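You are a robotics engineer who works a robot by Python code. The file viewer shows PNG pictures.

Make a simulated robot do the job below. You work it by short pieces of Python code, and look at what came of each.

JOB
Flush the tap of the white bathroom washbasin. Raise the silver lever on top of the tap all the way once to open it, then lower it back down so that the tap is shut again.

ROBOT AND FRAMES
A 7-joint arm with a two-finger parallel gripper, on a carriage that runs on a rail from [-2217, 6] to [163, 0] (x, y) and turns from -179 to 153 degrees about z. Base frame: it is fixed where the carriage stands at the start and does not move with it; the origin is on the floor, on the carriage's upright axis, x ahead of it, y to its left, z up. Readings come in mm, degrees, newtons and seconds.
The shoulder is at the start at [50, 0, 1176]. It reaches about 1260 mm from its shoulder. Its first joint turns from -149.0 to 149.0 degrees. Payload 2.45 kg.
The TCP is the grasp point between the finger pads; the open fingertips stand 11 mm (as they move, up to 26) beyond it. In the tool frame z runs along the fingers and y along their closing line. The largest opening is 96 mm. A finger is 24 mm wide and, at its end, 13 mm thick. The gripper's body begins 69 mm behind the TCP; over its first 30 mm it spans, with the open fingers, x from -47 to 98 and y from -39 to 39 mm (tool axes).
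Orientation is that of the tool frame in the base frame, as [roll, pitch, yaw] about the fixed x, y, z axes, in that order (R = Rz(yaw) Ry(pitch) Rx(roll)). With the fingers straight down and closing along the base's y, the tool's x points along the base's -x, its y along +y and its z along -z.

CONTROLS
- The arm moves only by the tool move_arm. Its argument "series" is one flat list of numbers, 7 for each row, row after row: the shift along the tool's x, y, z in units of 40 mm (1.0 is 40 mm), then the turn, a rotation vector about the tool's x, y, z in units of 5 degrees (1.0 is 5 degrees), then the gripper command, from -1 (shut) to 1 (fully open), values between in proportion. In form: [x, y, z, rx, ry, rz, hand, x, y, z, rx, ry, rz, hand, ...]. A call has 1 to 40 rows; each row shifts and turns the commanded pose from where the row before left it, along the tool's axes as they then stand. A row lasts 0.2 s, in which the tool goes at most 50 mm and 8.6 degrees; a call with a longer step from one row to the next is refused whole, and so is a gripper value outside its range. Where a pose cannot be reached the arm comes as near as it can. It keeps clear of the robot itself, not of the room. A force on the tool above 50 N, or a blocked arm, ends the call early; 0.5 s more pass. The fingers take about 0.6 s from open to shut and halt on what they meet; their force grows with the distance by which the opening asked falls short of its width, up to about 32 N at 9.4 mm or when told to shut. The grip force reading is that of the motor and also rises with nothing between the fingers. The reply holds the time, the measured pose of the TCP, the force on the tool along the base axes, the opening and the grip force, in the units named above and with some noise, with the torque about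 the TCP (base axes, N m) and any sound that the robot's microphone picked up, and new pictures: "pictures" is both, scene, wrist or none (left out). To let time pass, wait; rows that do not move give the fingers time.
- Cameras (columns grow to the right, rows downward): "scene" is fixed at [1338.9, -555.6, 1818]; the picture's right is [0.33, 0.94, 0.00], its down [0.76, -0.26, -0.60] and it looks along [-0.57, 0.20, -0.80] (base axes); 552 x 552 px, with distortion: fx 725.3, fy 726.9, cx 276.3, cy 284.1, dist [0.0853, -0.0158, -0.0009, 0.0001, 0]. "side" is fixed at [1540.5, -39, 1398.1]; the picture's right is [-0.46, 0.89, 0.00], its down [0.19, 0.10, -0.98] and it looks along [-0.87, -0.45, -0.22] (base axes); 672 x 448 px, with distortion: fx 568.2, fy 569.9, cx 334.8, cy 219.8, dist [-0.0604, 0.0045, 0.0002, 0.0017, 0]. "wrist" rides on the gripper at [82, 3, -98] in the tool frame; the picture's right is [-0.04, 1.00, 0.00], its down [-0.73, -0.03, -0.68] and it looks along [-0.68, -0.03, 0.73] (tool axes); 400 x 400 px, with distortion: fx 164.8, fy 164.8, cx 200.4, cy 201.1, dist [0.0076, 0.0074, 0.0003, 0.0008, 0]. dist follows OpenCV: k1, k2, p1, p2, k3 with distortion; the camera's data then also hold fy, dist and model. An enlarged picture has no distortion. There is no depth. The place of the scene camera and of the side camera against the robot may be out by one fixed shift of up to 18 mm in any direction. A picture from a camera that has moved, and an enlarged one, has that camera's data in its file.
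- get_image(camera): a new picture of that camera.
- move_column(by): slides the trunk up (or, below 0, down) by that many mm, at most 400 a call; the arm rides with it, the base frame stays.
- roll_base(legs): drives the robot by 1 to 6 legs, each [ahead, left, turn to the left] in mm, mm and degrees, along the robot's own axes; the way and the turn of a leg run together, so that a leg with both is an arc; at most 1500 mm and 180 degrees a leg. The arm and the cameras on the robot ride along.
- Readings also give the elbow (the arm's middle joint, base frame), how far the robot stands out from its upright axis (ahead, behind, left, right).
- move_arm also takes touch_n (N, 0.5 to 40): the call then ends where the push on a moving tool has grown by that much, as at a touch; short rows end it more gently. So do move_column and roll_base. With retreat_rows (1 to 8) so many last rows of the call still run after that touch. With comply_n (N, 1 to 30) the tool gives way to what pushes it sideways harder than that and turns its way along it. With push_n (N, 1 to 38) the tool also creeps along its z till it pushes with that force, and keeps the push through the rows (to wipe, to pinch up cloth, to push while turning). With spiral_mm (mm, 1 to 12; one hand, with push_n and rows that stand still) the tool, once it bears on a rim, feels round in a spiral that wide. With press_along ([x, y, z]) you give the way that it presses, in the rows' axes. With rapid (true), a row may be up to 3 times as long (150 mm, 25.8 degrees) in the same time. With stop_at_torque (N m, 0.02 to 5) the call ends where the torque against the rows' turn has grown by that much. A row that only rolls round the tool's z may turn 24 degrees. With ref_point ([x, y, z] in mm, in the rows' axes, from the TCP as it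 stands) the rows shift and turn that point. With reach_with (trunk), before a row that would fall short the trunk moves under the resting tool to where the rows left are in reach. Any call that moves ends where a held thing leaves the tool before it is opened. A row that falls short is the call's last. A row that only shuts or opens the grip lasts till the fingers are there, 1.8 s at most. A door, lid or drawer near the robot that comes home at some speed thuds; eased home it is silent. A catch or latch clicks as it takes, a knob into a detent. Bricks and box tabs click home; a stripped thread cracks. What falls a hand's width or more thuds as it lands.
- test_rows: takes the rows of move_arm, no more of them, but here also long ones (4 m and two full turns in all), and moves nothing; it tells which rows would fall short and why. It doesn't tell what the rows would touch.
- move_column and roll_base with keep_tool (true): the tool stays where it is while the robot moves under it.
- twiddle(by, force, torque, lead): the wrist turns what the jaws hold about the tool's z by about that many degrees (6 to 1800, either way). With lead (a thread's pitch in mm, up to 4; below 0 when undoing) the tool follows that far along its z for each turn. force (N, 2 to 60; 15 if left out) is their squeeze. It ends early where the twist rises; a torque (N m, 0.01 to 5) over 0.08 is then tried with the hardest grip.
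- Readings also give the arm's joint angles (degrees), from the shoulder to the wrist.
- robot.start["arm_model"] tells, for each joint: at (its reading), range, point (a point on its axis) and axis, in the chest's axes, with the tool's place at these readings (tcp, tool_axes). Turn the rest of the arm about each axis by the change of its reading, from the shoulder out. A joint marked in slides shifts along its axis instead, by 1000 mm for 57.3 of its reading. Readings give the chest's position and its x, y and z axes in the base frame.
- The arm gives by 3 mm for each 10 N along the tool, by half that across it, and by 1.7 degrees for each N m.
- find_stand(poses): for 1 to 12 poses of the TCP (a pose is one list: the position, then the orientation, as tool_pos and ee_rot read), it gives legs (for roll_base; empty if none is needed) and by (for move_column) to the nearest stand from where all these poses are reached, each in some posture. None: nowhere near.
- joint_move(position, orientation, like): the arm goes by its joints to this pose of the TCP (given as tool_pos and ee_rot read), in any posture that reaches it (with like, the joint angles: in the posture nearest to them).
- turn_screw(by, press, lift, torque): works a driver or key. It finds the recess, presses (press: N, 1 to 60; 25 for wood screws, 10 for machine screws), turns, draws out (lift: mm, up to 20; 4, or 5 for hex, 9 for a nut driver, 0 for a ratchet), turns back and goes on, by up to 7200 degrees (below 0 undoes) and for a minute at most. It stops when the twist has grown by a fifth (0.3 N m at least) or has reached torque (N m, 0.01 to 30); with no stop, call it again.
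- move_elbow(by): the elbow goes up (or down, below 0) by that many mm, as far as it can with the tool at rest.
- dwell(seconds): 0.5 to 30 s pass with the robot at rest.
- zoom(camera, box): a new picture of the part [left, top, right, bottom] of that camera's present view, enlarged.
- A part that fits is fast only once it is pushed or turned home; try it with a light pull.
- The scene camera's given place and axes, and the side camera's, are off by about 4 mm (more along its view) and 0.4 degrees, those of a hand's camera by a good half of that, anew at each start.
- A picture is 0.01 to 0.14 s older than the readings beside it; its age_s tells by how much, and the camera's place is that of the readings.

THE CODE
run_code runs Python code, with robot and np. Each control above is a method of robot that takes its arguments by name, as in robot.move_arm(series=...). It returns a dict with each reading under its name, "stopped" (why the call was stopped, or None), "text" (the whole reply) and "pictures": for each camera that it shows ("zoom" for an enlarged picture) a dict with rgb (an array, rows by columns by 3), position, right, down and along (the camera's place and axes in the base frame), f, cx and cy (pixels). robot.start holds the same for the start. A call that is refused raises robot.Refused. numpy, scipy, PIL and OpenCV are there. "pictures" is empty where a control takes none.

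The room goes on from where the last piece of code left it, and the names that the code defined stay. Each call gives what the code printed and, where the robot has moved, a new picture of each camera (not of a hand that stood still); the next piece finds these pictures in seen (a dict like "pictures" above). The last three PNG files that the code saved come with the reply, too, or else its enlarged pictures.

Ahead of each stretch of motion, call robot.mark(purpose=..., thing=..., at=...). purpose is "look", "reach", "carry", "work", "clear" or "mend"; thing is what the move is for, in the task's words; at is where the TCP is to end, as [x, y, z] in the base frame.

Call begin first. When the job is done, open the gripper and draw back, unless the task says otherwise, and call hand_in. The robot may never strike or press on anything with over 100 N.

Request:
begin()

```text
The code runs in /workdir/runs/start0.
clock: 0.0
tool_pos: [715.5, -126.5, 1282.8]
ee_rot: [-179.9, 0.6, 180.0]
contact_force: [0.1, -1.0, 0.3]
moment: [0.0, 0.01, -0.02]
grip_width: 95.9
grasp_force: 0.1
joint angles: [10.7, 115.6, 6.8, 9.7, 0.0, -115.2, -10.7]
elbow: [626.3, -107.7, 1456.0]
trunk travel left (down, up): [-681.0, 29.0]
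robot x, y, heading: [-1.6, 0.8, 0.1]
stands out: [761.0, 2428.0, 274.0, 219.0]
chest position: [-0.7, 0.3, 1175.4]
chest axes: [[1.0, 0.0, 0.0], [0.0, 1.0, 0.0], [0.0, 0.0, 1.0]]
at 0 s; pictures: scene, wrist, side
```

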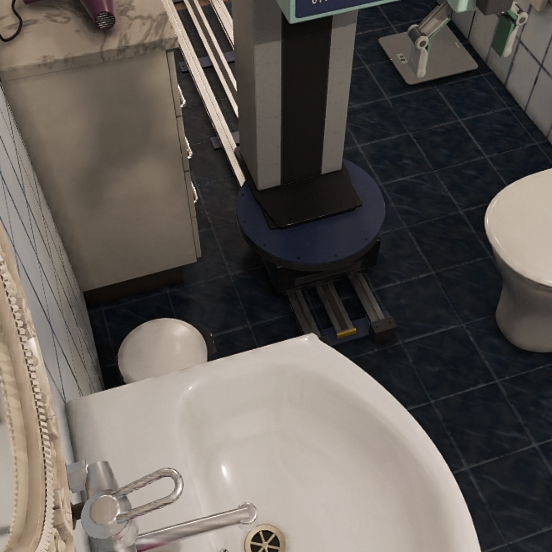

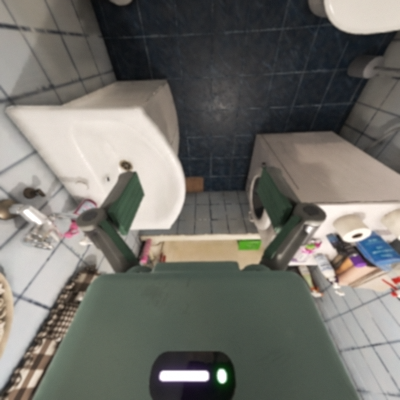

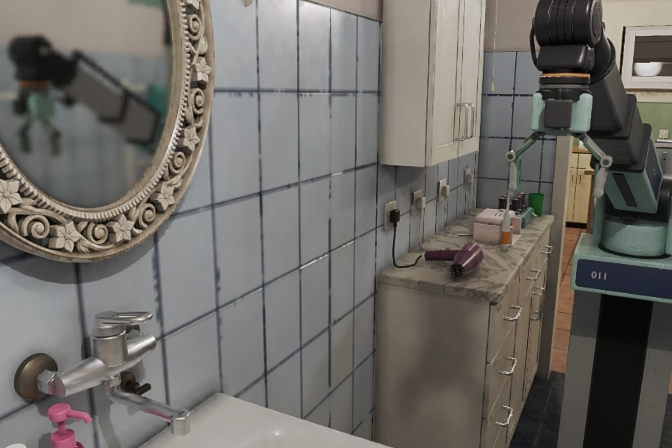

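```python
print(robot.start.keys())
print(robot.start['arm_model'])
from PIL import Image
z1=robot.zoom(camera='scene',box=[50,420,210,552])
z2=robot.zoom(camera='side',box=[0,280,200,448])
for i,z in enumerate([z1,z2]):
    p=z['pictures']['zoom']
    print({k:v for k,v in p.items() if k!='rgb'}, p['rgb'].shape)
    Image.fromarray(p['rgb']).save(f'z{i}.png')
print(z1['text'])
for k,p in robot.start['pictures'].items():
    print(k,{k:v for k,v in p.items() if k!='rgb'})
```

```text
dict_keys(['stopped', 'text', 'clock', 'tool_pos', 'ee_rot', 'contact_force', 'moment', 'grip_width', 'grasp_force', 'joint angles', 'elbow', 'trunk travel left (down, up)', 'robot x, y, heading', 'stands out', 'chest position', 'chest axes', 'pictures', 'arm_model'])
{'at': [10.67, 115.63, 6.81, 9.72, 0.0, -115.16, -10.65], 'range': [[-147.0, 147.0], [38.0, 138.0], [0.0, 17.0], [0.0, 17.0], [-164.0, 164.0], [-115.0, 115.0], [-172.0, 172.0]], 'point': [[50.0, 0.0, -130.0], [50.0, 0.0, 0.0], [456.6, -76.6, 198.5], [624.6, -108.3, 280.5], [624.6, -108.3, 280.5], [713.2, -125.0, 323.7], [713.7, -125.1, 258.7]], 'axis': [[0.0, 0.0, -1.0], [-0.1852, -0.9827, 0.0], [0.886, -0.167, 0.4325], [0.886, -0.167, 0.4325], [0.886, -0.167, 0.4325], [-0.1852, -0.9827, 0.0], [0.0079, -0.0014, -1.0]], 'slides': [False, False, True, True, False, False, False], 'tcp': [714.9, -125.3, 107.1], 'tool_axes': [[-1.0, 0.0003, -0.0079], [0.0003, 1.0, -0.0014], [0.0079, -0.0014, -1.0]]}
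{'position': array([1338.9, -555.6, 1818. ]), 'right': array([0.3284, 0.9445, 0.    ]), 'down': array([ 0.7565, -0.263 , -0.5987]), 'along': array([-0.5655,  0.1966, -0.801 ]), 'f': 2528.1, 'cx': 780.5, 'cy': -419.0, 'age_s': 0.046} (552, 552, 3)
{'position': array([1540.5,  -39. , 1398.1]), 'right': array([-0.4604,  0.8877,  0.    ]), 'down': array([ 0.1917,  0.0994, -0.9764]), 'along': array([-0.8668, -0.4495, -0.2159]), 'f': 1454.2, 'cx': 904.9, 'cy': -154.4, 'age_s': 0.018} (448, 672, 3)
3.49 times; it has an f, cx and cy of its own
scene {'position': array([1338.9, -555.6, 1818. ]), 'right': array([0.3284, 0.9445, 0.    ]), 'down': array([ 0.7565, -0.263 , -0.5987]), 'along': array([-0.5655,  0.1966, -0.801 ]), 'f': 725.3, 'cx': 276.3, 'cy': 284.1, 'fy': 726.9, 'dist': array([ 0.0853, -0.0158, -0.0009,  0.0001,  0.    ]), 'model': 'radial', 'age_s': 0.046}
wrist {'position': array([ 631.4, -121.1, 1378.7]), 'right': array([ 3.900e-02,  9.993e-01, -6.000e-04]), 'down': array([ 0.7285, -0.028 ,  0.6846]), 'along': array([ 0.684 , -0.0272, -0.7289]), 'f': 164.8, 'cx': 200.4, 'cy': 201.1, 'fy': 164.8, 'dist': array([0.0076, 0.0074, 0.0003, 0.0008, 0.    ]), 'model': 'radial', 'age_s': 0.036}
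side {'position': array([1540.5,  -39. , 1398.1]), 'right': array([-0.4604,  0.8877,  0.    ]), 'down': array([ 0.1917,  0.0994, -0.9764]), 'along': array([-0.8668, -0.4495, -0.2159]), 'f': 568.2, 'cx': 334.8, 'cy': 219.8, 'fy': 569.9, 'dist': array([-0.0604,  0.0045,  0.0002,  0.0017,  0.    ]), 'model': 'radial', 'age_s': 0.018}
at 0 s; pictures: z0.png, z1.png
```

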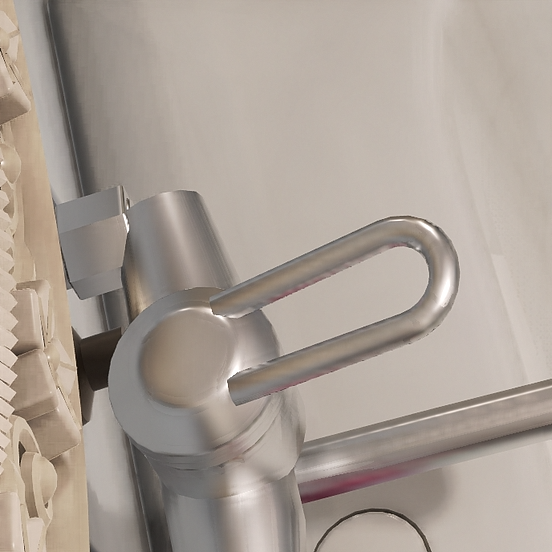

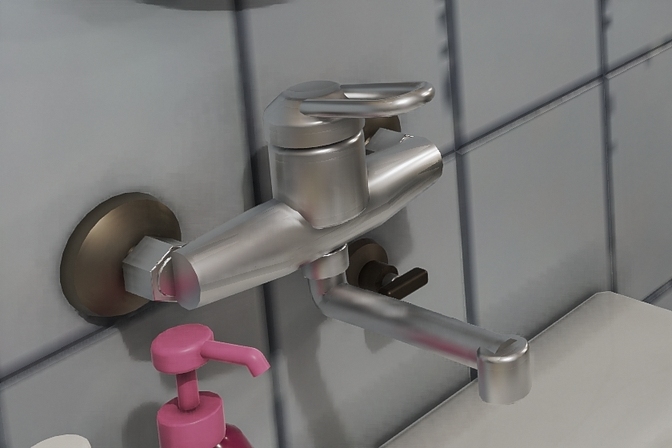

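```python
za=robot.zoom(camera='scene',box=[80,445,190,552])['pictures']['zoom']
zb=robot.zoom(camera='side',box=[70,295,182,370])['pictures']['zoom']
for i,p in enumerate([za,zb]):
    print({k:v for k,v in p.items() if k!='rgb'}, p['rgb'].shape)
    im=Image.fromarray(p['rgb']); im=im.resize((im.width*2,im.height*2),Image.LANCZOS); im.save(f'z{i}.png')
def ray(p,u,v):
    d=p['along']+p['right']*(u-p['cx'])/p['f']+p['down']*(v-p['cy'])/p.get('fy',p['f'])
    return np.array(p['position'],float), d/np.linalg.norm(d)
def tri(*rays):
    A=np.zeros((3,3));b=np.zeros(3)
    for o,d in rays:
        M=np.eye(3)-np.outer(d,d);A+=M;b+=M@o
    x=np.linalg.solve(A,b)
    return x,[np.linalg.norm(np.cross(x-o,d)) for o,d in rays]
p1=z1['pictures']['zoom'];p2=z2['pictures']['zoom']
print('cap',tri(ray(p1,183,357),ray(p2,311,90)))
print('tip',tri(ray(p1,443,264),ray(p2,418,97)))
```

```text
{'position': array([1338.9, -555.6, 1818. ]), 'right': array([0.3284, 0.9445, 0.    ]), 'down': array([ 0.7565, -0.263 , -0.5987]), 'along': array([-0.5655,  0.1966, -0.801 ]), 'f': 3669.7, 'cx': 983.6, 'cy': -795.4, 'age_s': 0.046} (552, 552, 3)
{'position': array([1540.5,  -39. , 1398.1]), 'right': array([-0.4604,  0.8877,  0.    ]), 'down': array([ 0.1917,  0.0994, -0.9764]), 'along': array([-0.8668, -0.4495, -0.2159]), 'f': 3279.0, 'cx': 1559.7, 'cy': -434.3, 'age_s': 0.018} (448, 672, 3)
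cap (array([1049.70724926, -634.9300364 , 1113.52913909]), [np.float64(5.155053670652845), np.float64(5.155053670652522)])
tip (array([1051.11503851, -558.38989527, 1124.37171653]), [np.float64(4.381791446013849), np.float64(4.381791446013843)])
at 0 s; pictures: z0.png, z1.png
```

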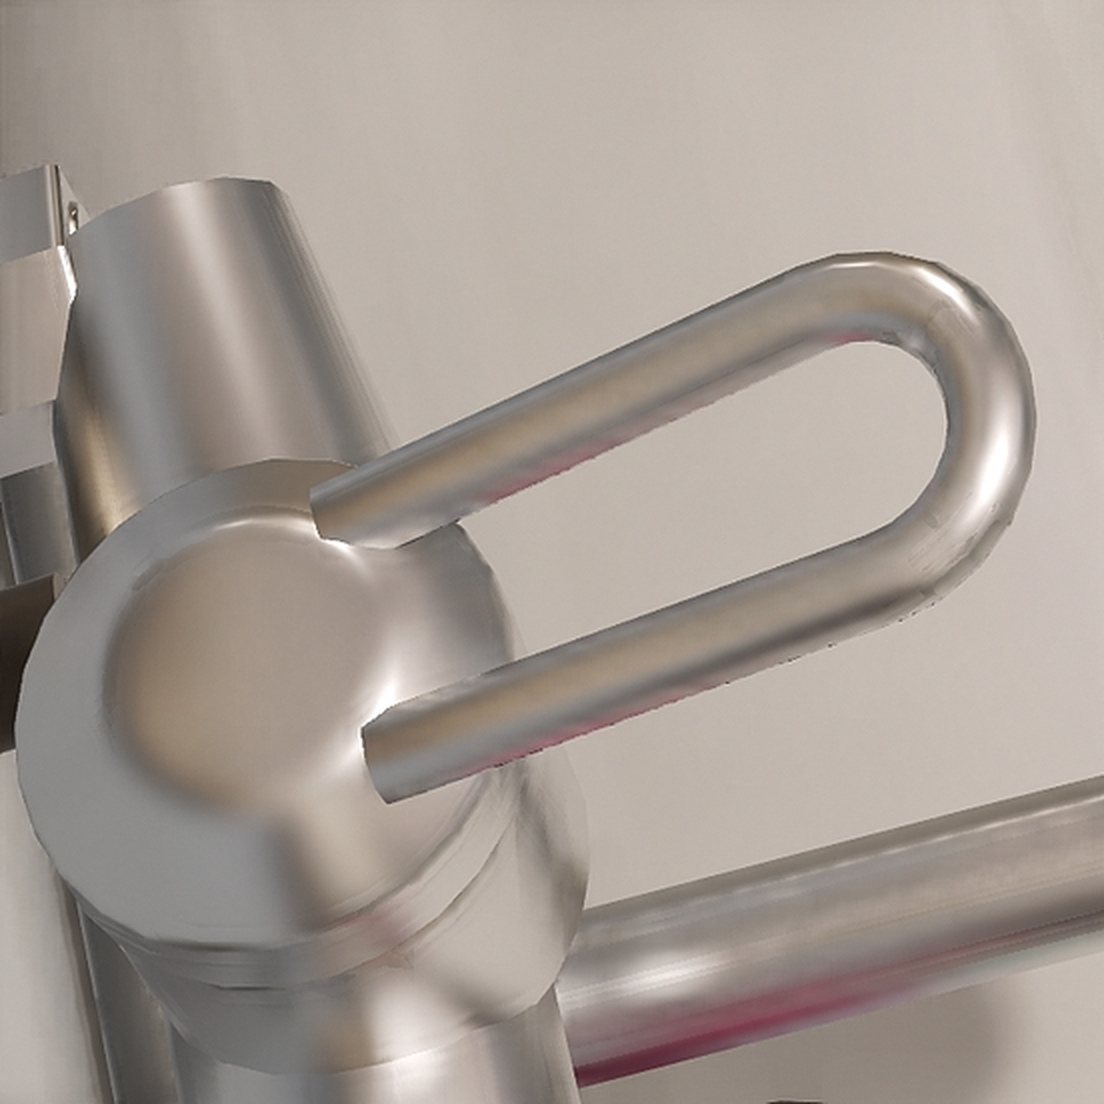

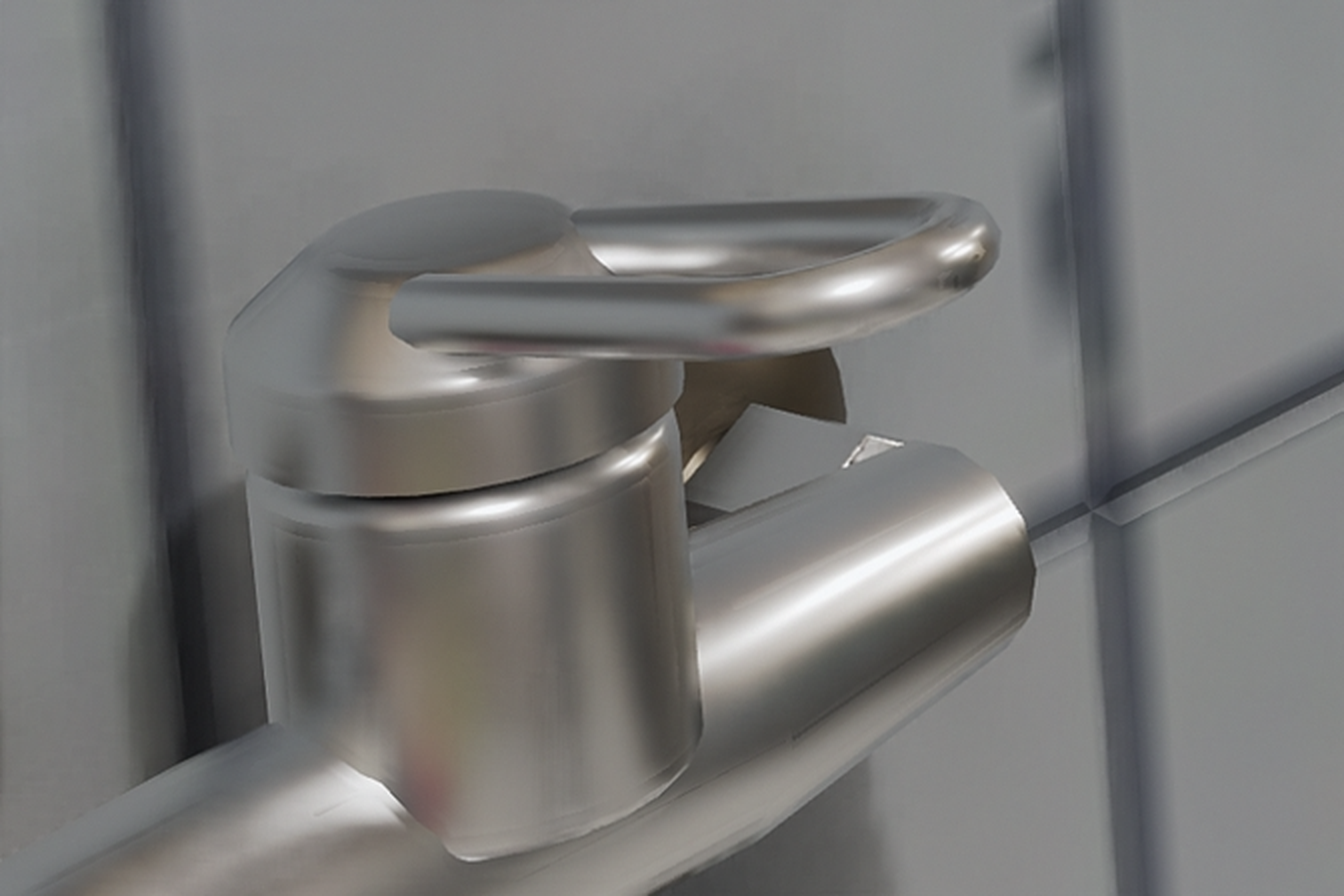

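```python
zw=robot.zoom(camera='wrist',box=[0,175,100,275])['pictures']['zoom']
zg=robot.zoom(camera='side',box=[470,70,650,220])['pictures']['zoom']
zs=robot.zoom(camera='wrist',box=[0,90,220,310])['pictures']['zoom']
for i,p in enumerate([zw,zg,zs]):
    print({k:v for k,v in p.items() if k!='rgb'}, p['rgb'].shape)
    im=Image.fromarray(p['rgb']); im=im.resize((im.width*2,im.height*2),Image.LANCZOS); im.save(f'z{i}.png')
def proj(p,X):
    d=np.array(X,float)-p['position']
    return np.array([p['cx']+p['f']*(d@p['right'])/(d@p['along']),p['cy']+p.get('fy',p['f'])*(d@p['down'])/(d@p['along'])])
print(2*proj(zw,[1049.7,-634.9,1113.5]),2*proj(zw,[1051,-558,1124]))
print(2*proj(zg,robot.start['tool_pos']),2*proj(zg,np.array(robot.start['tool_pos'])+[0,48,-11]),2*proj(zg,np.array(robot.start['tool_pos'])+[0,-48,-11]))
```

```text
{'position': array([ 631.4, -121.1, 1378.7]), 'right': array([ 3.900e-02,  9.993e-01, -6.000e-04]), 'down': array([ 0.7285, -0.028 ,  0.6846]), 'along': array([ 0.684 , -0.0272, -0.7289]), 'f': 662.6, 'cx': 789.1, 'cy': 104.6, 'age_s': 0.036} (400, 400, 3)
{'position': array([1540.5,  -39. , 1398.1]), 'right': array([-0.4604,  0.8877,  0.    ]), 'down': array([ 0.1917,  0.0994, -0.9764]), 'along': array([-0.8668, -0.4495, -0.2159]), 'f': 1665.7, 'cx': -334.1, 'cy': 447.4, 'age_s': 0.018} (448, 672, 3)
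{'position': array([ 631.4, -121.1, 1378.7]), 'right': array([ 3.900e-02,  9.993e-01, -6.000e-04]), 'down': array([ 0.7285, -0.028 ,  0.6846]), 'along': array([ 0.684 , -0.0272, -0.7289]), 'f': 301.2, 'cx': 358.7, 'cy': 202.0, 'age_s': 0.036} (400, 400, 3)
[243.40961605 578.67379346] [429.30635108 601.7875884 ]
[623.41907425 662.8088957 ] [842.78862709 724.93070038] [408.19661854 694.48155898]
at 0 s; pictures: z0.png, z1.png, z2.png
```

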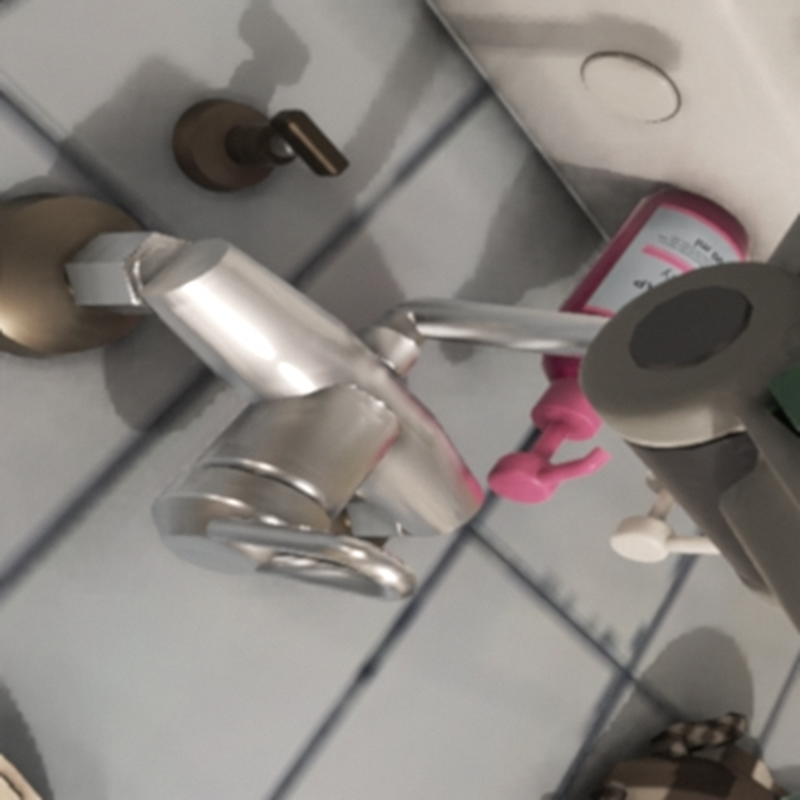

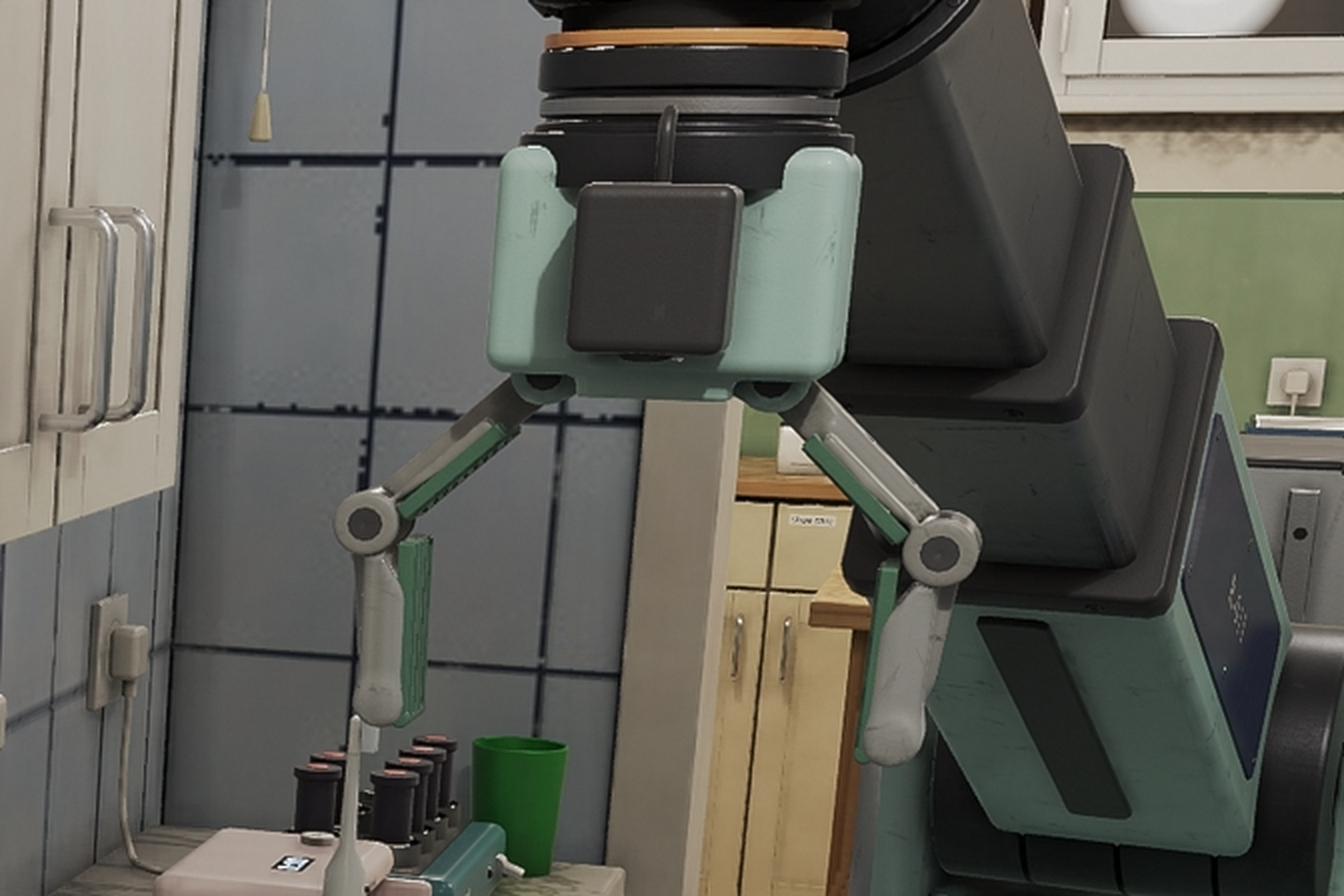

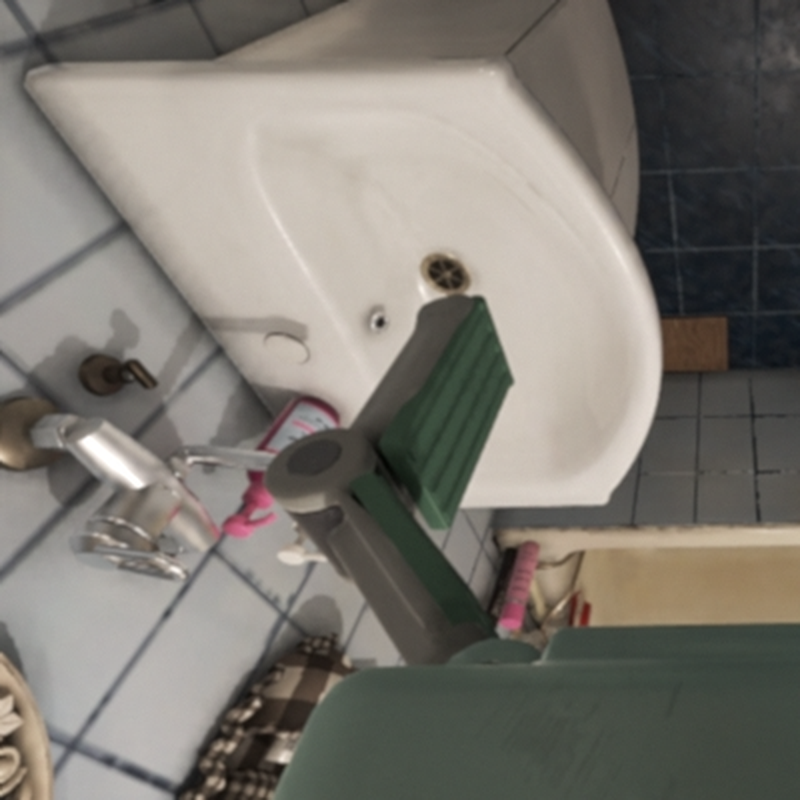

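```python
from scipy.optimize import least_squares
from scipy.spatial.transform import Rotation as Rot, Slerp
def cam(p,dp,dr):
    q=dict(p);R=Rot.from_rotvec(np.radians(dr))
    q['position']=p['position']+dp
    for k in('right','down','along'): q[k]=R.apply(p[k])
    return q
T0=np.array(robot.start['tool_pos'])
def res(x):
    s=x[:3];a=x[3:9];b=x[9:15];w=x[15:21];cap=x[21:24];tip=x[24:27]
    A=cam(za,s+a[:3],a[3:]);B=cam(zb,s+b[:3],b[3:]);G=cam(zg,s+b[:3],b[3:]);W=cam(zw,w[:3],w[3:])
    r=[s/10,a[:3]/3,a[3:]/.3,b[:3]/3,b[3:]/.3,w[:3]/1.7,w[3:]/.17]
    r+=[(2*proj(A,cap)-[250,665])/10,(2*proj(B,cap)-[445,232])/10,(2*proj(W,cap)-[212,550])/6]
    r+=[(2*proj(A,tip)-[985,390])/10,(2*proj(B,tip)-[915,270])/12,(2*proj(W,tip)-[392,572])/5]
    r+=[(2*proj(G,T0+[0,48,-11])-[862,757])/np.array([8,16]),(2*proj(G,T0+[0,-48,-11])-[412,718])/np.array([8,16])]
    return np.concatenate(r)
x0=np.r_[np.zeros(21),1050,-635,1113,1051,-558,1124]
sol=least_squares(res,x0);np.set_printoptions(precision=2,suppress=True)
print(sol.x[:3],sol.x[21:24],sol.x[24:27],sol.cost)
import cv2
def rayd(p,u,v):
    if 'dist' in p:
        K=np.array([[p['f'],0,p['cx']],[0,p['fy'],p['cy']],[0,0,1]])
        n=cv2.undistortPoints(np.array([[[u,v]]],float),K,p['dist'])[0,0]
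        d=p['along']+p['right']*n[0]+p['down']*n[1]
        return np.array(p['position'],float),d/np.linalg.norm(d)
    return ray(p,u,v)
S=robot.start['pictures']
print('spout end',tri(rayd(S['scene'],248,512),rayd(S['side'],181,413)))
print('basin corner',tri(rayd(S['scene'],67,401),rayd(S['side'],218,394)))
def Rtool(yaw,tilt):
    R0=np.array([[-1,0,0],[0,0,-1],[0,-1,0]],float).T
    return Rot.from_euler('x',tilt,degrees=True)*Rot.from_euler('z',yaw,degrees=True)*Rot.from_matrix(R0)
tip=sol.x[24:27];cap=sol.x[21:24]
H=cap+[0,0,-22]
for yaw in(0,10,20,25):
    poses=[]
    for a in (0,15,30,40):
        Ra=Rot.from_euler('x',a,degrees=True)
        P=H+Ra.apply(tip-H);R=Rtool(yaw,9+a)
        poses.append(list(P)+list(R.as_euler('xyz',degrees=True)))
        wc=P-216.6*R.as_matrix()[:,2]
        print(yaw,a,P,wc,np.linalg.norm(wc-[49,0,1175.4]))
    print(robot.find_stand(poses=poses)['text'])
```

```text
[-10.16  -7.23  -0.59] [1038.19 -642.14 1110.97] [1038.86 -567.35 1121.02] 3.015608003972868
spout end (array([1065.54, -495.35, 1015.74]), [np.float64(5.7924638307439755), np.float64(5.792463830744042)])
basin corner (array([ 762.09, -686.5 ,  842.1 ]), [np.float64(9.99462366215807), np.float64(9.994623662158224)])
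0 0 [1038.86 -567.35 1121.02] [1038.86 -353.42 1154.9 ] 1051.2622057881654
0 15 [1038.86 -578.2  1139.28] [1038.86 -380.32 1227.38] 1061.6845372645685
0 30 [1038.86 -593.4  1154.12] [1038.86 -425.07 1290.43] 1083.3934396114157
0 40 [1038.86 -605.45 1161.59] [1038.86 -463.35 1325.06] 1103.140260596783
legs: [[159.9, -0.4, 0.0]]
by: 0.0
10 0 [1038.86 -567.35 1121.02] [1001.25 -356.67 1154.39] 1017.0715011778319
10 15 [1038.86 -578.2  1139.28] [1001.25 -383.33 1226.04] 1027.757420586598
10 30 [1038.86 -593.4  1154.12] [1001.25 -427.63 1288.36] 1049.9537029025496
10 40 [1038.86 -605.45 1161.59] [1001.25 -465.51 1322.58] 1070.1118943812994
legs: [[159.9, -0.4, 0.0]]
by: 0.0
20 0 [1038.86 -567.35 1121.02] [ 964.78 -366.32 1152.86] 986.5866653166823
20 15 [1038.86 -578.2  1139.28] [ 964.78 -392.26 1222.07] 997.3447030724417
20 30 [1038.86 -593.4  1154.12] [ 964.78 -435.22 1282.21] 1019.5479930657381
20 40 [1038.86 -605.45 1161.59] [ 964.78 -471.92 1315.2 ] 1039.6667619462353
legs: [[159.9, -0.4, 0.0]]
by: 0.0
25 0 [1038.86 -567.35 1121.02] [ 947.32 -373.46 1151.73] 973.1492179324302
25 15 [1038.86 -578.2  1139.28] [ 947.32 -398.86 1219.13] 983.8632721765714
25 30 [1038.86 -593.4  1154.12] [ 947.32 -440.84 1277.66] 1005.8728069150076
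25 40 [1038.86 -605.45 1161.59] [ 947.32 -476.66 1309.75] 1025.7880830404454
legs: [[159.9, -0.4, 0.0]]
by: 0.0
at 0 s; pictures: scene, wrist, side
```

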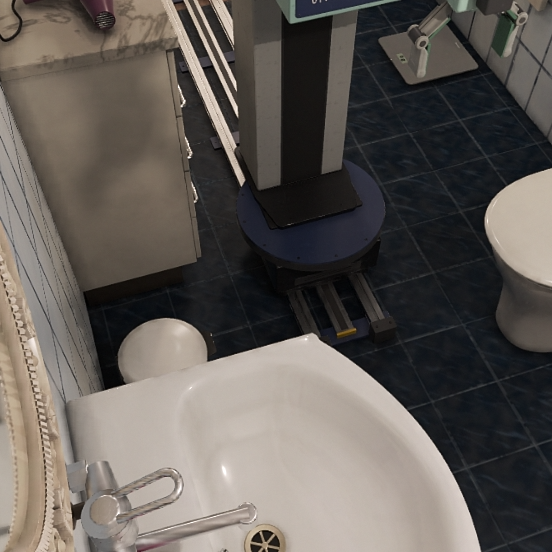

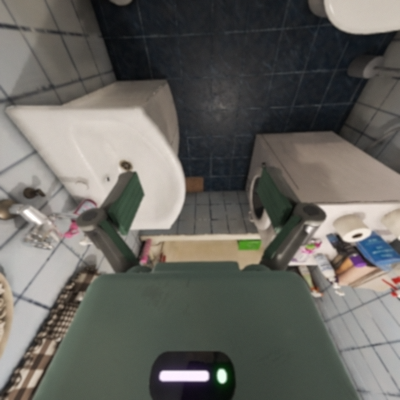

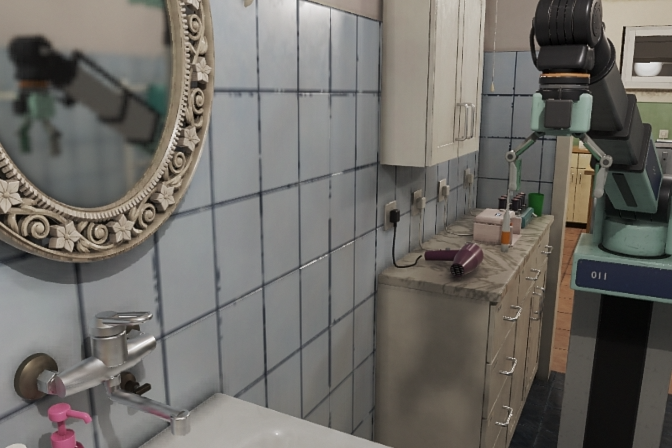

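```python
robot.mark(purpose='reach',thing='silver lever on top of the tap',at=[855,-126,1283])
r=robot.roll_base(legs=[[140,0,0]])
print(r['text'])
def pose(r): return np.array(r['tool_pos'],float),Rot.from_euler('xyz',r['ee_rot'],degrees=True)
def g(w): return float(np.clip(w/48-1,-1,1))
def rows_from(P,R,way):
    out=[]
    for (P1,R1,w) in way:
        out+=list(R.inv().apply(P1-P)/40)+list(np.degrees((R.inv()*R1).as_rotvec())/5)+[g(w)]
        P,R=P1,R1
    return [float(v) for v in out]
zw2=robot.zoom(camera='wrist',box=[0,110,100,210])['pictures']['zoom']
im=Image.fromarray(zw2['rgb']); im.resize((800,800),Image.LANCZOS).save('z0.png')
print(2*proj(zw2,cap),2*proj(zw2,tip))
P,R=pose(r)
Rg=Rtool(0,8);Ppre=tip-75*Rg.as_matrix()[:,2]
n=16
sl=Slerp([0,1],Rot.concatenate([R,Rg]))
ss=[0.5*(i/n)+0.5*(0.5-0.5*np.cos(np.pi*i/n)) for i in range(1,n+1)]
way=[(P+(Ppre-P)*s,sl(s),96+(36-96)*s) for s in ss]
rows=rows_from(P,R,way)
print(Ppre,robot.test_rows(series=rows)['text'])
```

```text
clock: 1.6
tool_pos: [853.8, -123.9, 1282.2]
ee_rot: [-179.9, 0.5, -179.9]
contact_force: [-0.4, -0.9, -0.9]
moment: [-0.03, 0.03, -0.01]
grip_width: 95.9
grasp_force: 0.1
joint angles: [10.7, 115.6, 6.8, 9.7, 0.0, -115.2, -10.7]
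elbow: [763.0, -105.5, 1459.3]
trunk travel left (down, up): [-681.0, 29.0]
robot x, y, heading: [137.6, -0.8, -0.0]
stands out: [762.0, 2566.0, 274.0, 219.0]
chest position: [138.2, -0.3, 1174.6]
chest axes: [[1.0, 0.0019, -0.0002], [-0.0019, 1.0, 0.0], [0.0002, 0.0, 1.0]]
[-143.7   816.98] [ 74.42 837.33]
[1038.86 -493.08 1131.46] every row is in reach
at 2 s; pictures: scene, wrist, side, z0.png
```

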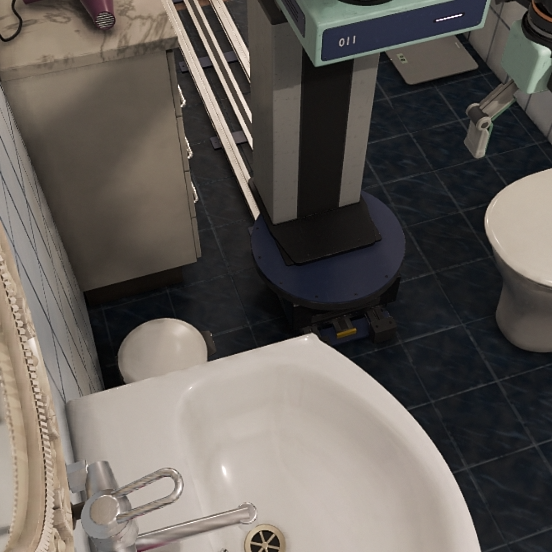

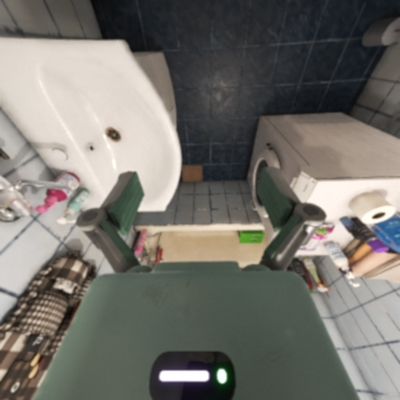

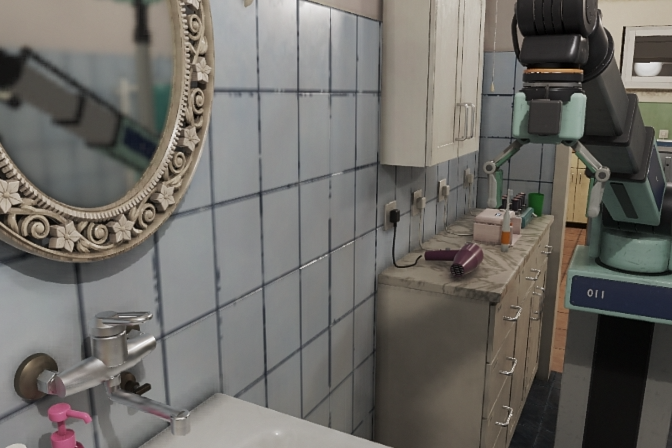

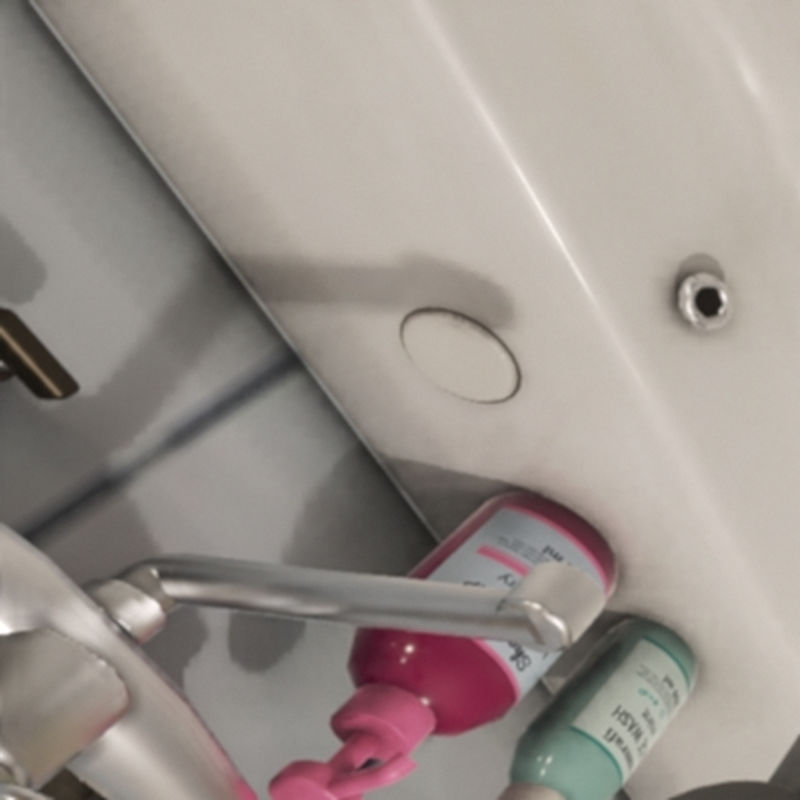

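```python
zw2=robot.zoom(camera='wrist',box=[0,170,70,240])['pictures']['zoom']
robot.mark(purpose='reach',thing='silver lever on top of the tap',at=[float(v) for v in Ppre])
r=robot.move_arm(series=rows)
print(r['text'])
zw3=robot.zoom(camera='wrist',box=[120,90,280,250])['pictures']['zoom']
za3=robot.zoom(camera='scene',box=[80,372,280,552])['pictures']['zoom']
zb3=robot.zoom(camera='side',box=[70,260,265,390])['pictures']['zoom']
def show(ps):
    for i,p in enumerate(ps):
        im=Image.fromarray(p['rgb']); im=im.resize((im.width*2,im.height*2),Image.LANCZOS); im.save(f'z{i}.png')
show([zw3,za3,zb3])
for p in (zw3,za3,zb3): print(2*proj(p,cap),2*proj(p,tip),2*proj(p,r['tool_pos']))
```

```text
clock: 5.3
tool_pos: [1039.6, -493.7, 1132.3]
ee_rot: [-97.9, 0.0, 180.0]
contact_force: [-0.6, 0.8, 0.9]
moment: [0.02, 0.0, 0.03]
grip_width: 36.7
grasp_force: 0.0
joint angles: [18.3, 89.2, 11.2, 13.8, -81.9, -71.9, -1.7]
elbow: [941.8, -247.0, 1163.2]
joints allow a turn about the tool's z of: [170.0, -170.0]
trunk travel left (down, up): [-681.0, 29.0]
robot x, y, heading: [138.4, -1.3, 0.2]
stands out: [946.0, 2567.0, 274.0, 526.0]
chest position: [138.5, -0.2, 1174.6]
chest axes: [[1.0, 0.0019, 0.0001], [-0.0019, 1.0, -0.0001], [-0.0001, 0.0001, 1.0]]
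[402.91 185.06] [405.16 306.58] [400.53 529.03]
[ 71.66 799.19] [474.08 648.69] [863.46 500.22]
[306.11 347.87] [574.82 366.69] [866.18 380.19]
at 5 s; pictures: scene, wrist, side, z0.png, z1.png, z2.png
```

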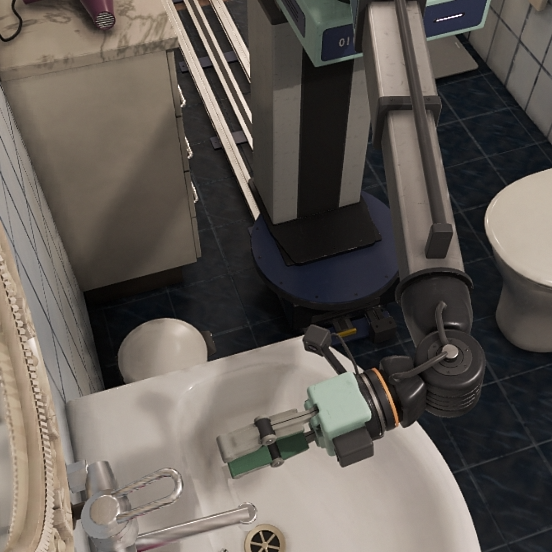

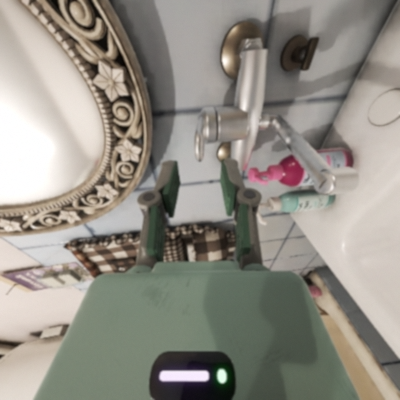

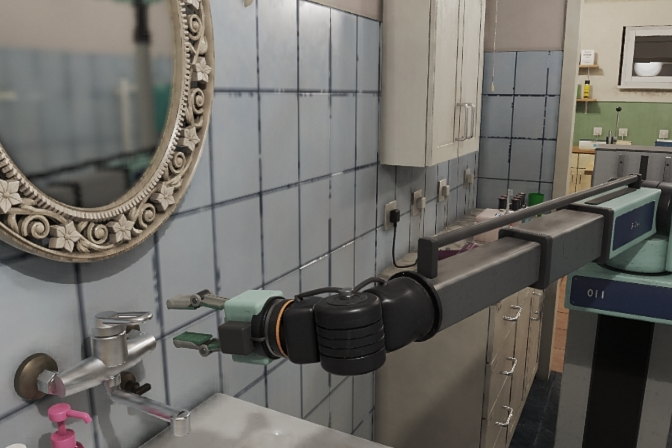

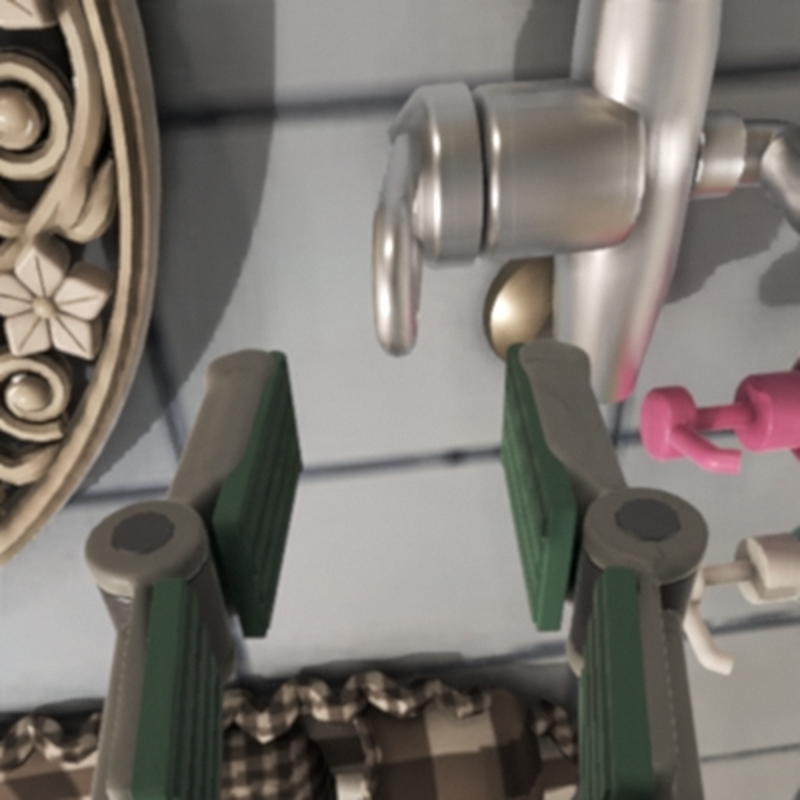

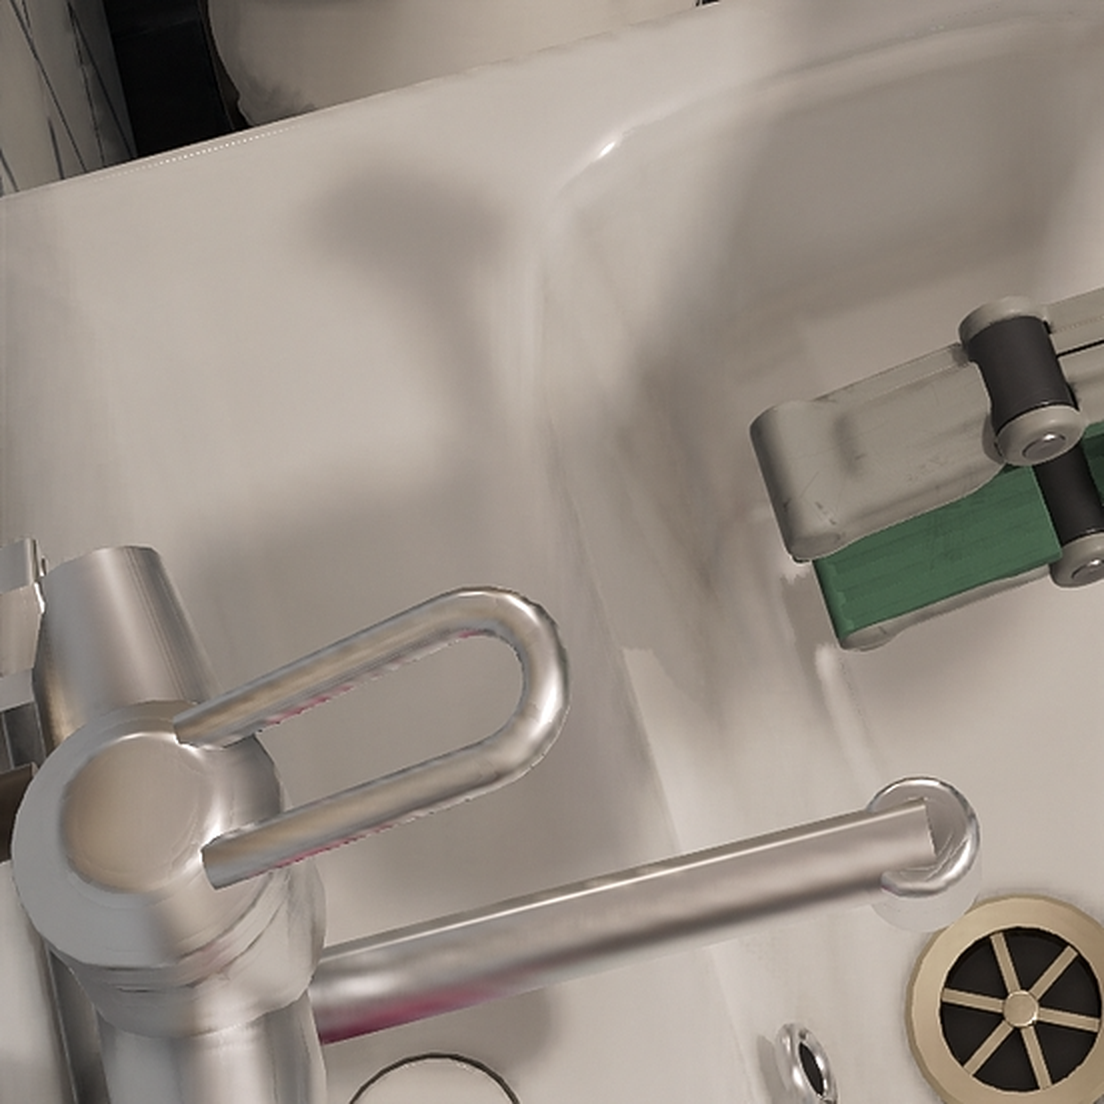

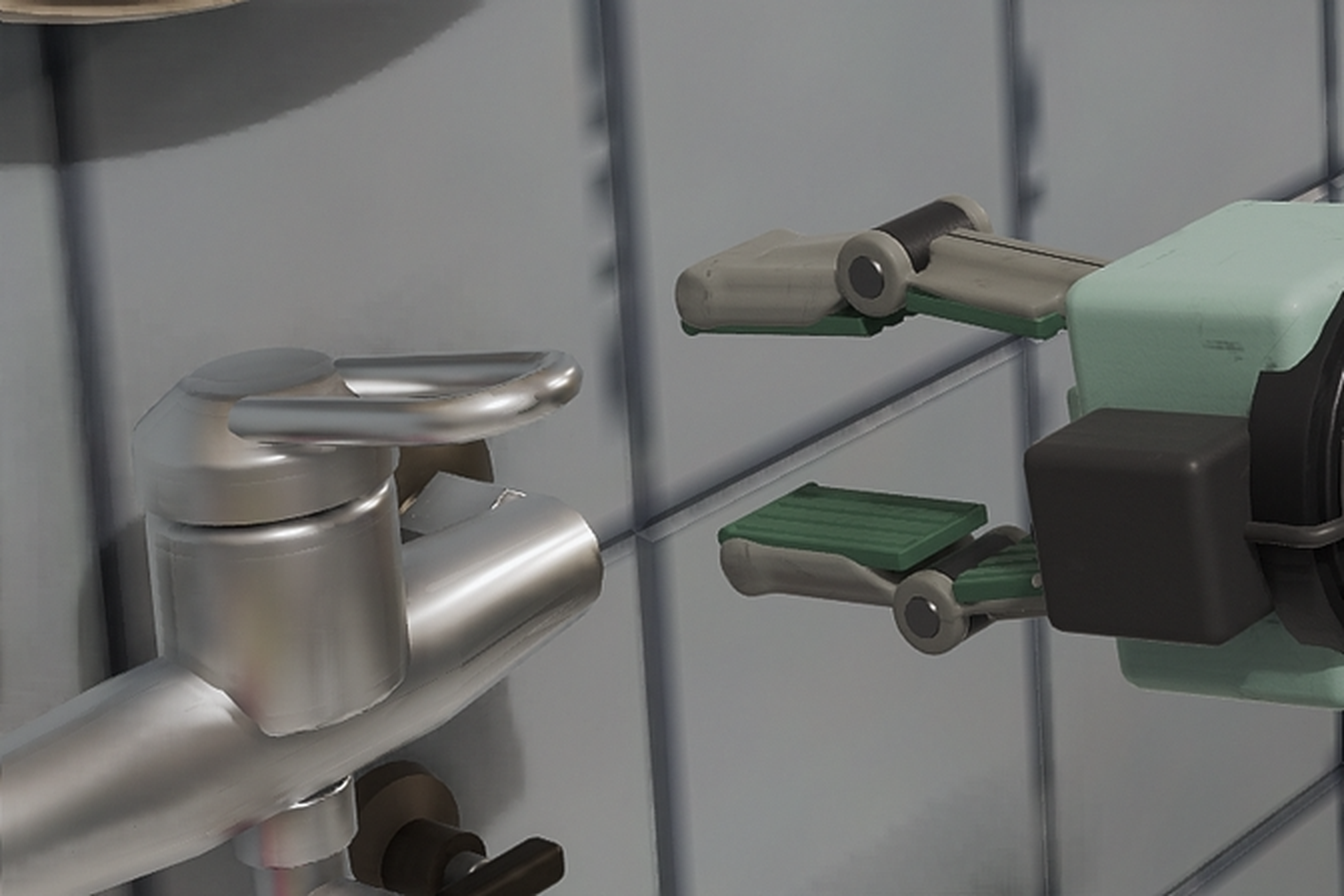

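```python
P3,R3=pose(r)
def res(x):
    s=x[:3];a=x[3:9];b=x[9:15];w=x[15:21];cap=x[21:24];tip=x[24:27];kx,ky,kz,tz=x[27:31];w3=x[31:37]
    A=cam(za,s+a[:3],a[3:]);B=cam(zb,s+b[:3],b[3:]);G=cam(zg,s+b[:3],b[3:]);W=cam(zw,w[:3],w[3:])
    A3=cam(za3,s+a[:3],a[3:]);B3=cam(zb3,s+b[:3],b[3:]);W3=cam(zw3,w3[:3],w3[3:])
    T=lambda v:P3+R3.apply(v)
    r=[s/10,a[:3]/3,a[3:]/.3,b[:3]/3,b[3:]/.3,w[:3]/1.7,w[3:]/.17,w3[:3]/1.7,w3[3:]/.17]
    r+=[(2*proj(A,cap)-[250,665])/10,(2*proj(B,cap)-[445,232])/10,(2*proj(W,cap)-[212,550])/6]
    r+=[(2*proj(A,tip)-[985,390])/10,(2*proj(B,tip)-[915,270])/15,(2*proj(W,tip)-[392,572])/5,(2*proj(W3,tip)-[396,315])/np.array([3,10])]
    r+=[(2*proj(G,T0+[0,48,-11])-[862,757])/np.array([8,16]),(2*proj(G,T0+[0,-48,-11])-[412,718])/np.array([8,16])]
    r+=[(2*proj(B3,T([-kx,-ky,kz]))-[865,276])/3,(2*proj(B3,T([-kx,ky,kz]))-[922,618])/3]
    r+=[(2*proj(A3,T([-kx,-ky,kz]))-[1046,443])/3,(2*proj(A3,T([-kx,ky,kz]))-[1088,570])/3]
    r+=[(2*proj(W3,T([kx,-ky,kz]))-[141,533])/3,(2*proj(W3,T([kx,ky,kz]))-[648,519])/3]
    r+=[(2*proj(B3,T([-12,18.3,tz]))-[722,533])/6,(2*proj(B3,T([12,18.3,tz]))-[812,483])/6,(2*proj(A3,T([-12,18.3,tz]))-[838,635])/6]
    return np.concatenate(r)
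sol2=least_squares(res,np.r_[sol.x,14,28,-18,24,np.zeros(6)]);x=sol2.x
print(x[:3],x[21:24],x[24:27],x[27:31],x[31:],sol2.cost)
cap=x[21:24];tip=x[24:27]
CA=lambda p:cam(p,x[:3]+x[3:6],x[6:9]); CB=lambda p:cam(p,x[:3]+x[9:12],x[12:15])
print('tip in tool',R3.inv().apply(tip-P3),'cap',R3.inv().apply(cap-P3))
# near tube's centre line, seam height
def hitx(rr,X): o,d=rr; return o+d*(X-o[0])/d[0]
print(tri(ray(CA(za),385/2,757/2),ray(CB(zb),405/2,310/2)))
print(hitx(ray(CB(zb),450/2,313/2),tip[0]+13),hitx(ray(CB(zb),700/2,319/2),tip[0]+14))
print('seam',hitx(ray(CB(zb),460/2,440/2),cap[0]))
```

```text
[-3.52 -8.87  2.04] [1043.7  -645.48 1113.03] [1044.52 -570.56 1122.48] [ 14.05  31.66 -19.76  27.05] [ 2.87  0.62 -0.2  -0.01  0.02  0.04] 10.28210656628101
tip in tool [-4.92 -0.84 77.48] cap [ -4.1   -1.77 152.99]
(array([1057.34, -635.35, 1111.52]), [np.float64(0.6077152736622683), np.float64(0.6077152736618564)])
[1057.52 -628.73 1112.22] [1058.52 -588.05 1119.73]
seam [1043.7  -645.82 1088.08]
at 5 s; pictures: none, as the robot has not moved
```

```python
Rg=Rtool(0,10);zt=Rg.as_matrix()[:,2]
Pg=tip-4*zt
P,R=pose(r)
sl=Slerp([0,1],Rot.concatenate([R,Rg]))
ss=[.12,.32,.55,.75,.9,.97,1];ws=[36,33,30,26,22,18,14]
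way=[(P+(Pg-P)*s,sl(s),w) for s,w in zip(ss,ws)]
robot.mark(purpose='reach',thing='silver lever on top of the tap',at=[float(v) for v in Pg])
r=robot.move_arm(series=rows_from(P,R,way))
print(r['text'])
def look():
    a=robot.zoom(camera='wrist',box=[130,100,290,260])['pictures']['zoom']
    b=robot.zoom(camera='scene',box=[60,402,210,552])['pictures']['zoom']
    c=robot.zoom(camera='side',box=[50,255,230,375])['pictures']['zoom']
    show([a,b,c]);return a,b,c
L0=look()
```

```text
clock: 7.1
tool_pos: [1043.0, -566.0, 1122.4]
ee_rot: [-100.0, 0.2, 180.0]
contact_force: [-0.8, 0.7, -0.1]
moment: [0.03, 0.0, 0.0]
grip_width: 13.9
grasp_force: 0.1
joint angles: [22.5, 89.0, 12.1, 14.6, -79.6, -67.9, -2.9]
elbow: [951.7, -313.3, 1163.9]
joints allow a turn about the tool's z of: [170.0, -170.0]
trunk travel left (down, up): [-681.0, 29.0]
robot x, y, heading: [138.4, -1.3, 0.2]
stands out: [952.0, 2567.0, 274.0, 597.0]
chest position: [138.5, -0.2, 1174.6]
chest axes: [[1.0, 0.0019, 0.0001], [-0.0019, 1.0, -0.0001], [-0.0001, 0.0001, 1.0]]
at 7 s; pictures: scene, wrist, side, z0.png, z1.png, z2.png
```

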